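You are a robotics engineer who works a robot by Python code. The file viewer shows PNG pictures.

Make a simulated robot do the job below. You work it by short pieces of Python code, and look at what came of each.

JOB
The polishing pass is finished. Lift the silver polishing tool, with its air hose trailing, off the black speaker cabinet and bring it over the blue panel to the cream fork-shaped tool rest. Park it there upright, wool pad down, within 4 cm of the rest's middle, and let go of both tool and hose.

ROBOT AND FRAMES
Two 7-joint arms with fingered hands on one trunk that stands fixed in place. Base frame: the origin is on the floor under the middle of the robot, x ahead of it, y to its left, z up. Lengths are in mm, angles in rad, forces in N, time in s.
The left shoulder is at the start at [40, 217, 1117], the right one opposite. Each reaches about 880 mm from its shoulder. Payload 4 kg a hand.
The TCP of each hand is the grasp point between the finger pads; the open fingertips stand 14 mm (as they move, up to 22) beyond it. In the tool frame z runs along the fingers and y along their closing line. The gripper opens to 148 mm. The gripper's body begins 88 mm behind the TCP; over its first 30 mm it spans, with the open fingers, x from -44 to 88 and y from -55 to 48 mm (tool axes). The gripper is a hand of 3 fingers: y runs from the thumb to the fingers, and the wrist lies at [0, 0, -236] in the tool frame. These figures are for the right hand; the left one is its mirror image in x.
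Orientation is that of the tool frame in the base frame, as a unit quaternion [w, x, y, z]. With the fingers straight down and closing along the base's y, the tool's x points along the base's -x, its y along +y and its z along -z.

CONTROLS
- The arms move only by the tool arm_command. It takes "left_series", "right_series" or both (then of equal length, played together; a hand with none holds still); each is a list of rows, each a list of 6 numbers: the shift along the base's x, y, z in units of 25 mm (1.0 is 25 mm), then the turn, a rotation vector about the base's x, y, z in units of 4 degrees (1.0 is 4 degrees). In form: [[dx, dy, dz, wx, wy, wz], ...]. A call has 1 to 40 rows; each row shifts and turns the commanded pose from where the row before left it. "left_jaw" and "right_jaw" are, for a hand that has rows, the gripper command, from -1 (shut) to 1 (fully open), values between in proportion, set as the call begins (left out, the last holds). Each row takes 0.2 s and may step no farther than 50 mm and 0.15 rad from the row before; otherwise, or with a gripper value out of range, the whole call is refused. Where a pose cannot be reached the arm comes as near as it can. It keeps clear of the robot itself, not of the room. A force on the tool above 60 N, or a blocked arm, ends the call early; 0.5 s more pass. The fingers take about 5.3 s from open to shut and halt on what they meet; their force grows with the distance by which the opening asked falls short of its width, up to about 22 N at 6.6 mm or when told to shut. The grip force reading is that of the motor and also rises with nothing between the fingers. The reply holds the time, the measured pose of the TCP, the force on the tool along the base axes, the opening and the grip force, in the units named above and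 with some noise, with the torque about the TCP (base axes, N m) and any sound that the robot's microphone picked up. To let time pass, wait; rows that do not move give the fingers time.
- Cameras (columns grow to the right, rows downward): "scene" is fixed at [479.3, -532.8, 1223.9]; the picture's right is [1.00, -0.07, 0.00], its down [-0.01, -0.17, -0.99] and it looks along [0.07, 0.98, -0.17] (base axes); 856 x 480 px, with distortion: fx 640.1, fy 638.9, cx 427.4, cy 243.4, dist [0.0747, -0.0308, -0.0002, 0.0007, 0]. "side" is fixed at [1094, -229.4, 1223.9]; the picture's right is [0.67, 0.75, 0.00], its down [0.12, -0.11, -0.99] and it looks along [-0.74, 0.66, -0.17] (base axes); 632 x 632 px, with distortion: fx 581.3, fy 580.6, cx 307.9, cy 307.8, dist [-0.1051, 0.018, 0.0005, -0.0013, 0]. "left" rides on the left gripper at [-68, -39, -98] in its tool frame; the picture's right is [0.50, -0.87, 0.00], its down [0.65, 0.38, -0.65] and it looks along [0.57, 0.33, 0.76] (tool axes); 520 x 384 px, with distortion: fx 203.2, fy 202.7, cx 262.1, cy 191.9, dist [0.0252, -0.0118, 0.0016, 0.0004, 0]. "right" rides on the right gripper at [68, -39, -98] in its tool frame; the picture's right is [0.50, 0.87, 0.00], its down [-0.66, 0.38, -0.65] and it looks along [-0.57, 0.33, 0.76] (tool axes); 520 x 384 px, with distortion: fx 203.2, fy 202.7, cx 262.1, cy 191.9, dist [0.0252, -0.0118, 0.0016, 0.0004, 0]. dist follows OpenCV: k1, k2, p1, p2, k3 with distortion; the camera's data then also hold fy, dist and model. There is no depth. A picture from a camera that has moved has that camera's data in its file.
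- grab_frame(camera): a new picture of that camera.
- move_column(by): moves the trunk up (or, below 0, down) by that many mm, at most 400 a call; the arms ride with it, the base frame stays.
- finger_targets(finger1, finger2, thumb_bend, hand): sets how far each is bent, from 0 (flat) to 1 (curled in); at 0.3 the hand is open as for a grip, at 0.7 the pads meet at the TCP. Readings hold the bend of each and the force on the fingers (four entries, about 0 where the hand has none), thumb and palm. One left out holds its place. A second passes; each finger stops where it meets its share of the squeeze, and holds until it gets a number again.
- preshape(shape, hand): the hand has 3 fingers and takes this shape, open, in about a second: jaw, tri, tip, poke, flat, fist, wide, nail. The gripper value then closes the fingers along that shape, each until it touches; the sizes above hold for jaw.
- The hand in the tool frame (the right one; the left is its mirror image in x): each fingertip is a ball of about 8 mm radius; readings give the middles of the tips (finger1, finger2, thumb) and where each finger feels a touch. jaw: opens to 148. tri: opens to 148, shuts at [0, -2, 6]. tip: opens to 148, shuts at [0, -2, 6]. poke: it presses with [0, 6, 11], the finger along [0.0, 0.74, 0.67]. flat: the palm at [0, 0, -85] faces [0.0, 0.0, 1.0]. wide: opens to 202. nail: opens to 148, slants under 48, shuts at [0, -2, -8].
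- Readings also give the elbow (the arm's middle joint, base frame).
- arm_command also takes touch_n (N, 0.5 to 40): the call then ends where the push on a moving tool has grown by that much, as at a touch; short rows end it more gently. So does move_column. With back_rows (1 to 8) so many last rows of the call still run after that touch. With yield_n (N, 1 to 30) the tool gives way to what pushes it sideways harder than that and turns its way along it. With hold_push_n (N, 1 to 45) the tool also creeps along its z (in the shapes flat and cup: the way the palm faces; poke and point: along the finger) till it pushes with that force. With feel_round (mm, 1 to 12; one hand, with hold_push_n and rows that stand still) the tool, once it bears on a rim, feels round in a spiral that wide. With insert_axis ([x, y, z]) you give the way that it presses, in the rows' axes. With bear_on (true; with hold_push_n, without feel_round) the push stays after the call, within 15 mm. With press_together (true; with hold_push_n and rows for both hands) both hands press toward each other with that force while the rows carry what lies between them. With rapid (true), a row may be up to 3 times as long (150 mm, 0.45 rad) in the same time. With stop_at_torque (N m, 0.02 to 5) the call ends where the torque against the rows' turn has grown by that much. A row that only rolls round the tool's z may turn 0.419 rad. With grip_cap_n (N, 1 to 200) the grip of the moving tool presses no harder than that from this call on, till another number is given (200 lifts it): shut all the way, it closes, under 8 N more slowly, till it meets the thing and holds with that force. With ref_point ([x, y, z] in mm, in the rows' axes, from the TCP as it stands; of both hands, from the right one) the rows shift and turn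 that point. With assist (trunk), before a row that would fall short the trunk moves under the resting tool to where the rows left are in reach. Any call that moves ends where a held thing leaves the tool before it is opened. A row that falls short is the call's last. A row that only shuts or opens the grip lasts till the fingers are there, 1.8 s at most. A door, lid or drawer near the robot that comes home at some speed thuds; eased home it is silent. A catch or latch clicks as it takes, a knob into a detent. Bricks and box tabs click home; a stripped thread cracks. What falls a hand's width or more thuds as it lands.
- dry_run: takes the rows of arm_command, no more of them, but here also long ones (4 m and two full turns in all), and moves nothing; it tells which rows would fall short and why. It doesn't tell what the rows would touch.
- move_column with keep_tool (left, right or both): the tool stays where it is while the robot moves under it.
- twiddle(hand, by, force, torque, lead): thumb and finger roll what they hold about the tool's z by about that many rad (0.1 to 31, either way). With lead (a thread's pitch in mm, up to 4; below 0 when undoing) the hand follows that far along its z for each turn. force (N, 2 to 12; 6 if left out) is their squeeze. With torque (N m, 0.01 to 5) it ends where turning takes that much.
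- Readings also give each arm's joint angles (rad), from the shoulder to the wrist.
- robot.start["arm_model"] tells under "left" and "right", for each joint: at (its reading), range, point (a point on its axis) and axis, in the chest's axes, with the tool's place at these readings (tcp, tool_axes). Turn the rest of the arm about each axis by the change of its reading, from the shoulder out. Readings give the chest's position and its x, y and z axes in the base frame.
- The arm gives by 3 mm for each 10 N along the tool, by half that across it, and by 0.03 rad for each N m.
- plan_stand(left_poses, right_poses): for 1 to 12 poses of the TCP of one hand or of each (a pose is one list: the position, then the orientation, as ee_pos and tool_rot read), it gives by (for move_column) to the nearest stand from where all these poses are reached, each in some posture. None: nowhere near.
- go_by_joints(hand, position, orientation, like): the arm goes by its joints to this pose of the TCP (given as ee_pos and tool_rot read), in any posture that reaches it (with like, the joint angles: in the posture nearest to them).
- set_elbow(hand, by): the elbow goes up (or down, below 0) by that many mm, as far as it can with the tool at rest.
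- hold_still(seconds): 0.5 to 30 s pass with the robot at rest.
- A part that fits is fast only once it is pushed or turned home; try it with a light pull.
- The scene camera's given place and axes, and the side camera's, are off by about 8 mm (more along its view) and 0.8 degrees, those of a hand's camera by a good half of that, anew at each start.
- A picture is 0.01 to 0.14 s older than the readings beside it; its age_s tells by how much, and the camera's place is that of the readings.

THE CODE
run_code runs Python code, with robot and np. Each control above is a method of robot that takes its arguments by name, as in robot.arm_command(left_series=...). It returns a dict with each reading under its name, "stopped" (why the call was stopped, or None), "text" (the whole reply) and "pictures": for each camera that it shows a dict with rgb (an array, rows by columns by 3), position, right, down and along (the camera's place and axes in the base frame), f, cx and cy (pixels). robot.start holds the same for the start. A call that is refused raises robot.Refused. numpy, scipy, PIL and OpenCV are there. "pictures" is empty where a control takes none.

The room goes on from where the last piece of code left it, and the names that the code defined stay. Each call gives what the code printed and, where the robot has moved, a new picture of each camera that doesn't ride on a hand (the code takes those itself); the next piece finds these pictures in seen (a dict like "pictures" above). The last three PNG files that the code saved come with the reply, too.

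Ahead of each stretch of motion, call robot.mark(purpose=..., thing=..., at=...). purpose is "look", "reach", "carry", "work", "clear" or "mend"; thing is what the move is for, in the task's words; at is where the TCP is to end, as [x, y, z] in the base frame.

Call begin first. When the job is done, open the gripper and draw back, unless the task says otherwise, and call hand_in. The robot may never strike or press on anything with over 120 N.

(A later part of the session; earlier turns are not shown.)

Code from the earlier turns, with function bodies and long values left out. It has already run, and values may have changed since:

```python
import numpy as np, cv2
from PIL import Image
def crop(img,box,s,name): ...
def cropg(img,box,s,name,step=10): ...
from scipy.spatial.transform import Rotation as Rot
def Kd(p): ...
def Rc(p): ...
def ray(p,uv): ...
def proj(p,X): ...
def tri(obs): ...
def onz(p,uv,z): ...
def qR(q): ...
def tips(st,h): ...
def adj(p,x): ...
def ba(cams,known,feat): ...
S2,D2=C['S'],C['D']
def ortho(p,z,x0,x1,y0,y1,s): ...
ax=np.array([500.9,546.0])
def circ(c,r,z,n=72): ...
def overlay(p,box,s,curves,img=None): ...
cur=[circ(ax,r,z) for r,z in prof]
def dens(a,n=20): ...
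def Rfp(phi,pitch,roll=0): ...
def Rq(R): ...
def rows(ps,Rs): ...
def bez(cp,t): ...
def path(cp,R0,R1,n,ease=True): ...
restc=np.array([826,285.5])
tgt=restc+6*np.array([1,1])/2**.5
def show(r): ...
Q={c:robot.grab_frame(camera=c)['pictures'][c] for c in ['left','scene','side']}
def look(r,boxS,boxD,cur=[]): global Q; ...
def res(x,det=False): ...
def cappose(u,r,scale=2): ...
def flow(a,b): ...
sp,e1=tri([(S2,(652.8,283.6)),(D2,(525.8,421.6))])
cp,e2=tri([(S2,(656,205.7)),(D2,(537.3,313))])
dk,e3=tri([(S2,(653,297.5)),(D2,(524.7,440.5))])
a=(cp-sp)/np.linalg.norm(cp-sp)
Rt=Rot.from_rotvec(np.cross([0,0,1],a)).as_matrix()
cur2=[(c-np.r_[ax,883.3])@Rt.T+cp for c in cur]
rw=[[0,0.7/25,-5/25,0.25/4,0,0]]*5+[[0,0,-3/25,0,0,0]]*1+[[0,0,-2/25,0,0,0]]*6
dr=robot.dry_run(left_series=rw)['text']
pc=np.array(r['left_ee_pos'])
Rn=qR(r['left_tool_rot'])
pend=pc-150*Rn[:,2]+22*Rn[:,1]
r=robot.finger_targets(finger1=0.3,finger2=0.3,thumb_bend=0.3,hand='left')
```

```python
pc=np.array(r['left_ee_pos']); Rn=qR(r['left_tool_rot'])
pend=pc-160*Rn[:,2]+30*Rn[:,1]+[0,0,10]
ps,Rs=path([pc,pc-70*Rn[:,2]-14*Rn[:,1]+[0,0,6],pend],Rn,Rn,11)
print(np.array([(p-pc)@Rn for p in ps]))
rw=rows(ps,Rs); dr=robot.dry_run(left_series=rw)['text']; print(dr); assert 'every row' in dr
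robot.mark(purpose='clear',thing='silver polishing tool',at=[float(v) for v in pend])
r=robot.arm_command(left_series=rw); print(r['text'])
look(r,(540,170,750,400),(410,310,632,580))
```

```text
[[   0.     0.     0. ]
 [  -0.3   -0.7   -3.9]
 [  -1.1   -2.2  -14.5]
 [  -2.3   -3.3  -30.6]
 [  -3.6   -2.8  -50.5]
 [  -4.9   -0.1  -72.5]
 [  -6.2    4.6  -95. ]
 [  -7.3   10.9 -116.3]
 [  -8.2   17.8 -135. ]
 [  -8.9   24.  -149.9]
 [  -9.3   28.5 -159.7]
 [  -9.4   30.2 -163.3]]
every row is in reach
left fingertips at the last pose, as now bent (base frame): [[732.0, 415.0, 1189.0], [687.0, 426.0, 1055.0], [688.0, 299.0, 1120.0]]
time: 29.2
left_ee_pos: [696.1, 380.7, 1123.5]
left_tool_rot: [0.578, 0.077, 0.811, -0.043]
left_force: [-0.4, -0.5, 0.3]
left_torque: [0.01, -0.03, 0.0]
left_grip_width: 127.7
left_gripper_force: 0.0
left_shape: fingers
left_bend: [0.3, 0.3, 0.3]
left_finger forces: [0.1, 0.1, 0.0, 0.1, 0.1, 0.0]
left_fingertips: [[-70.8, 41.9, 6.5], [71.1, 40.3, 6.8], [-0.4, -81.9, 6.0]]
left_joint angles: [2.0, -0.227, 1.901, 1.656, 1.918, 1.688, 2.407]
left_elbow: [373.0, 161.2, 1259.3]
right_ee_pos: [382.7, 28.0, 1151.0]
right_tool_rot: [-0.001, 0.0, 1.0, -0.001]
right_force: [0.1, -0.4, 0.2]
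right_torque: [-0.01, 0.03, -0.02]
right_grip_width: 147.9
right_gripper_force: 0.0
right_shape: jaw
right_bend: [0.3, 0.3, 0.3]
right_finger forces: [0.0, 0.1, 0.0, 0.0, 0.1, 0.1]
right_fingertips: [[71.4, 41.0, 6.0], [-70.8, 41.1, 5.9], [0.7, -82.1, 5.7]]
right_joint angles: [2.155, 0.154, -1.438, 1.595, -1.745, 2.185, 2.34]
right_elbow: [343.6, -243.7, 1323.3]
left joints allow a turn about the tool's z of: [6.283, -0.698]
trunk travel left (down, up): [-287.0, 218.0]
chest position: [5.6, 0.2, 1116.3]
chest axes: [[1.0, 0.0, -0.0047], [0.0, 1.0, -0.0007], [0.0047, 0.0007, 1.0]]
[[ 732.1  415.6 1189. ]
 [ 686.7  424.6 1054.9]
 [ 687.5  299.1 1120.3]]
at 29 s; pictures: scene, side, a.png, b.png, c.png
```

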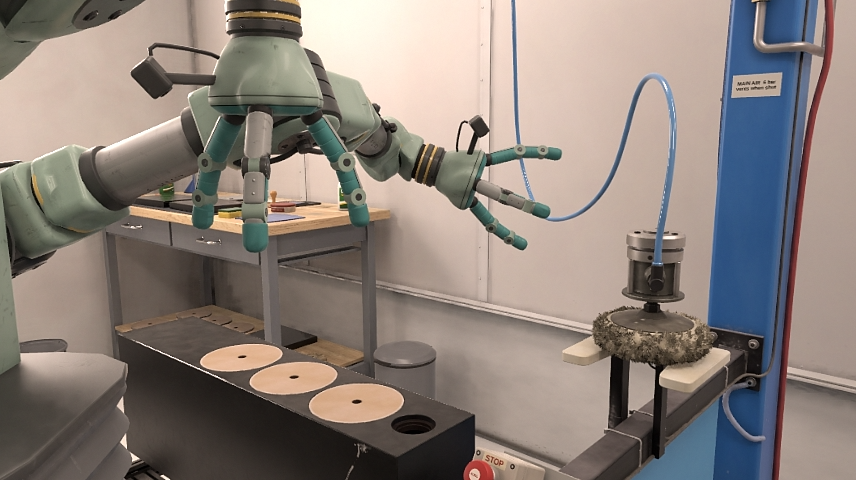

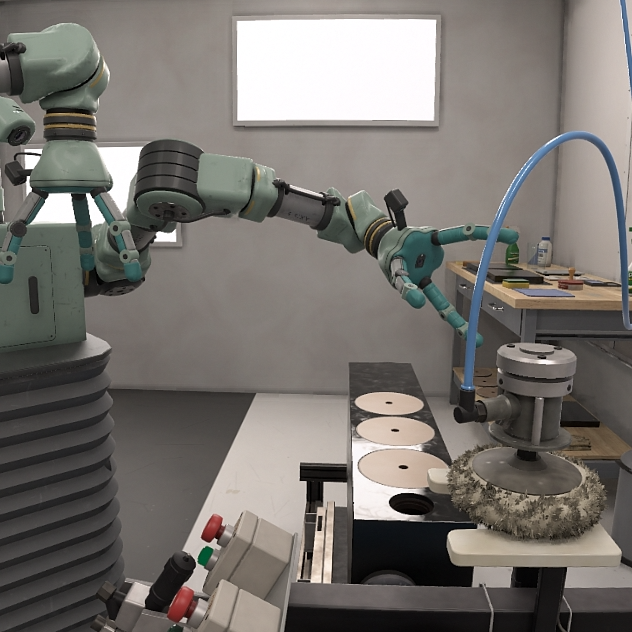

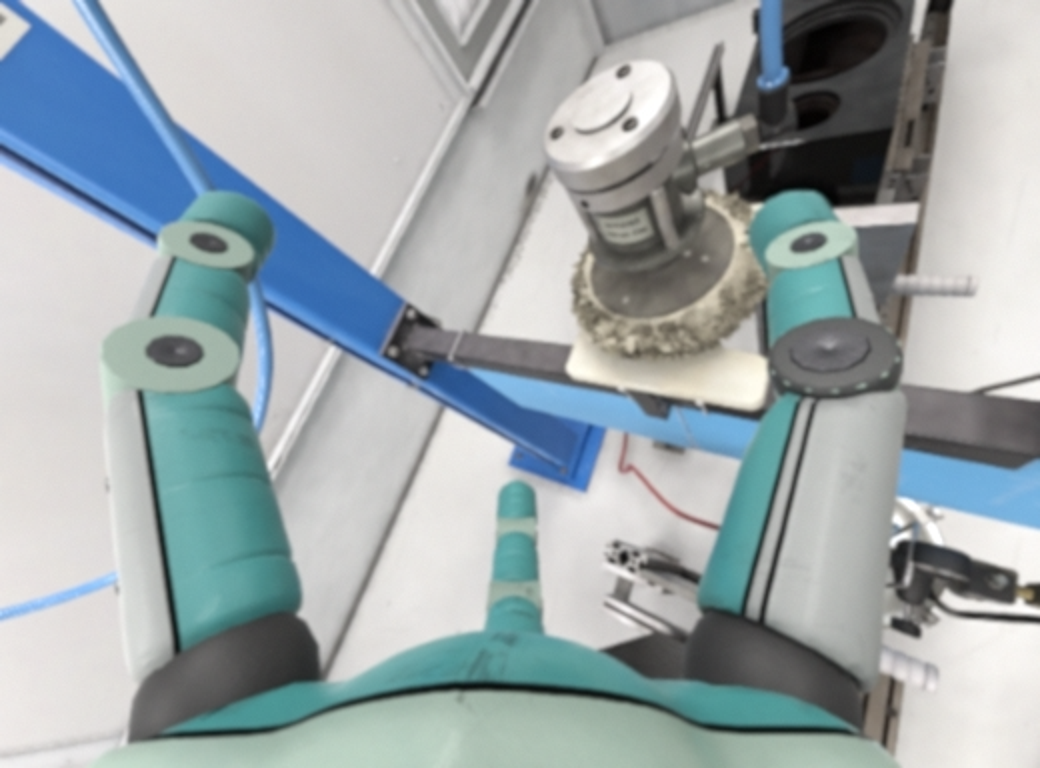

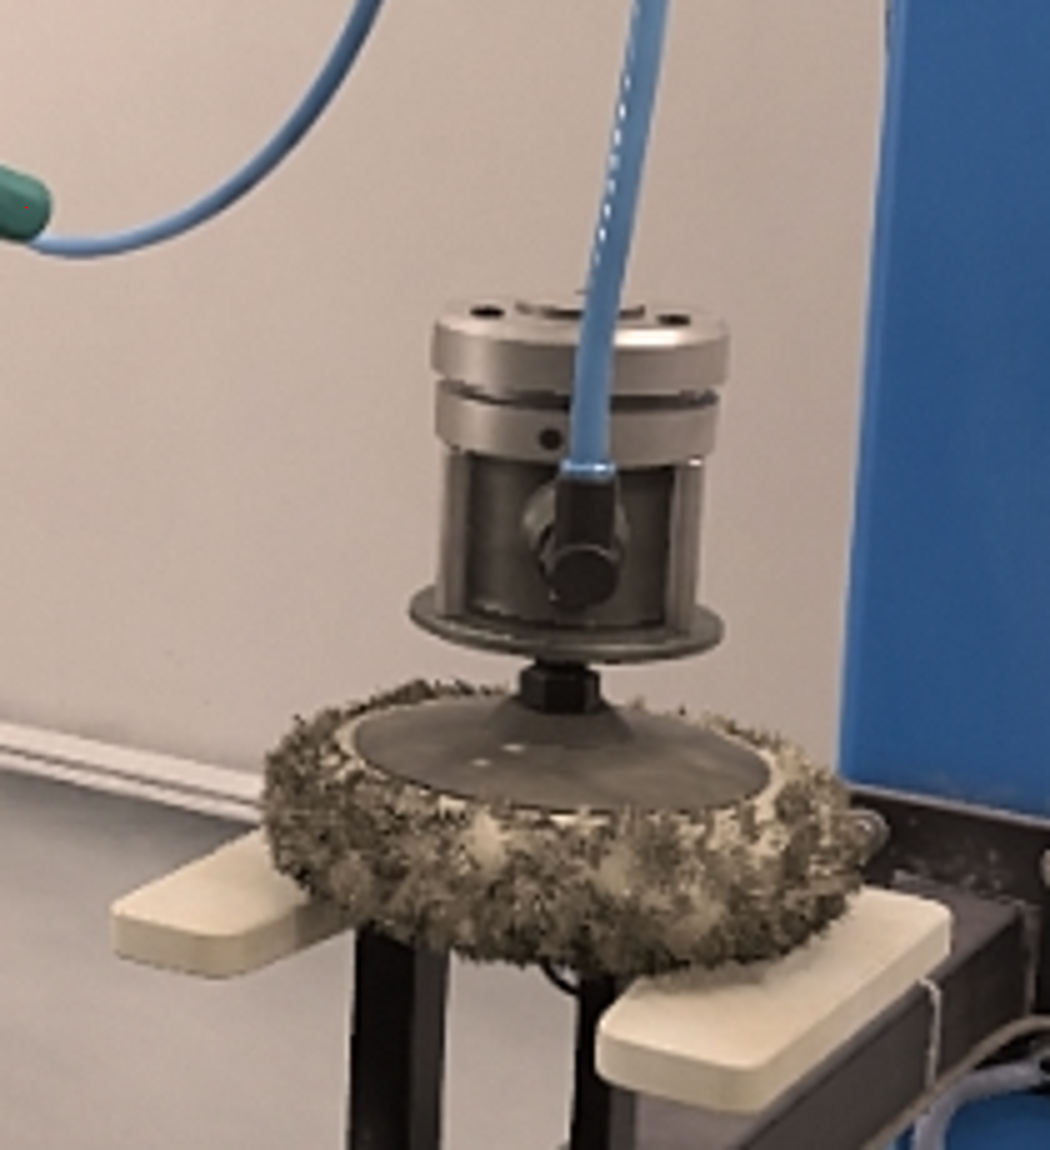

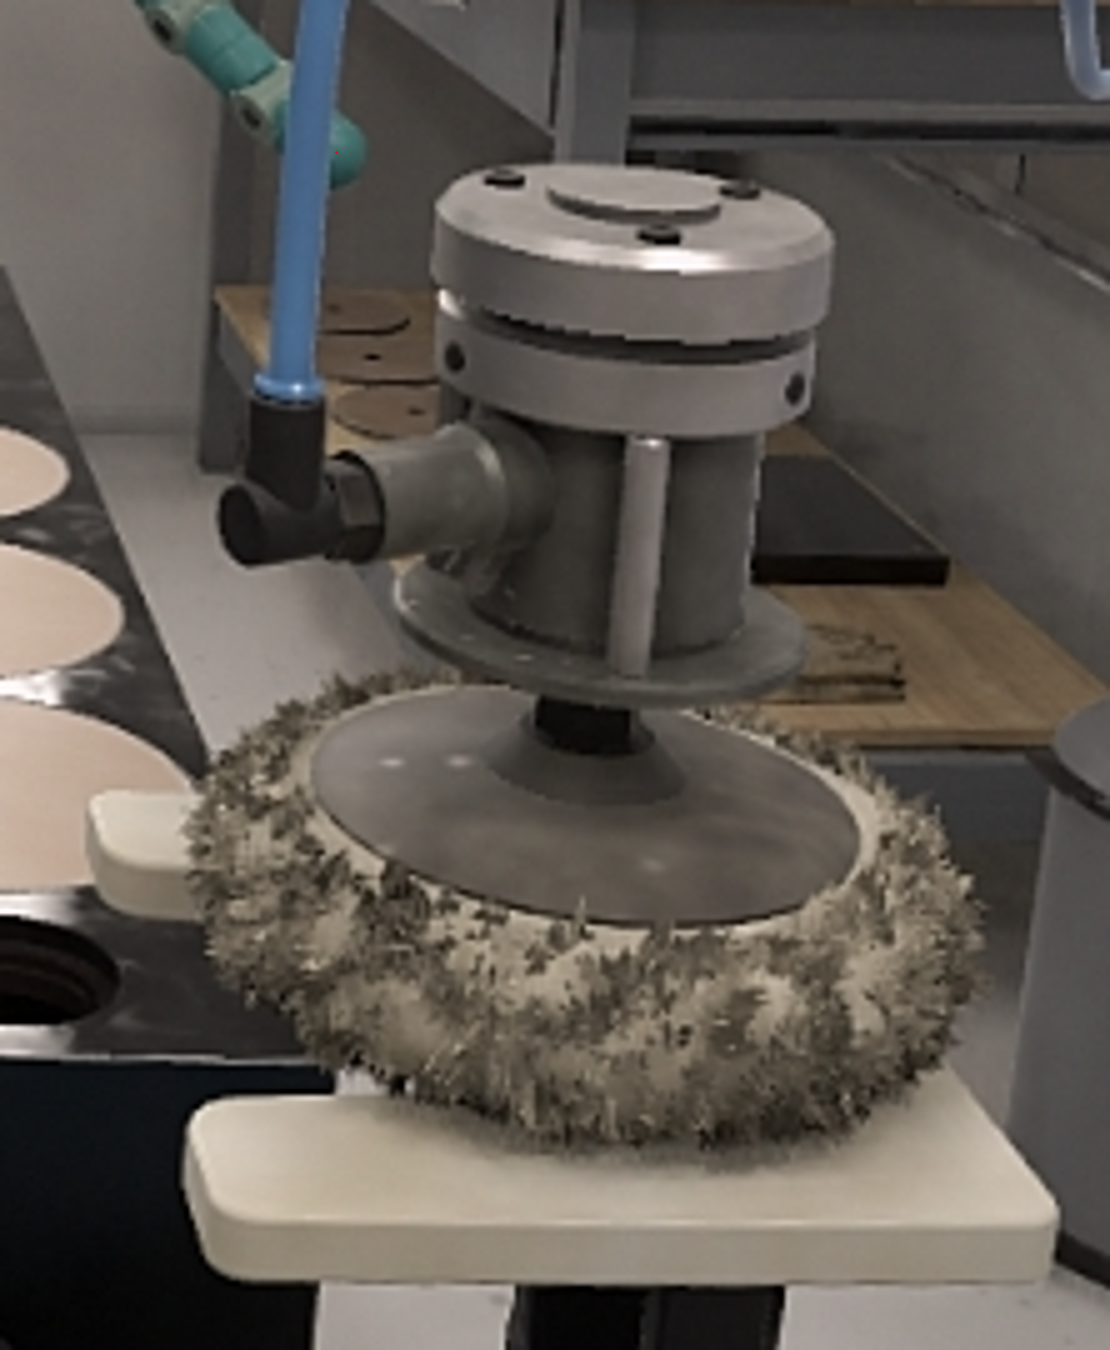

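```python
us=lambda x,y:(540+x/5-.4,170+y/5-.4); ud=lambda x,y:(410+x/5-.4,310+y/5-.4)
sp,e1=tri([(S2,us(560,688)),(D2,ud(588,722))]); cp,e2=tri([(S2,us(581,302)),(D2,ud(634,191))])
a=(cp-sp)/np.linalg.norm(cp-sp); print(sp,cp,e1,e2,'tilt',np.degrees(np.arccos(a[2])),'offset',np.linalg.norm(sp[:2]-restc),'pad bottom z',cp[2]-165)
```

```text
[834.2 291.4 987.1] [ 833.8  291.5 1093.7] [1.0, 1.0] [0.1, 0.1] tilt 0.21841462344455215 offset 10.10879759688936 pad bottom z 928.6973519332855
at 29 s; pictures: none, as the robot has not moved
```

Request:
hand_in()

```text
Handed in.
```

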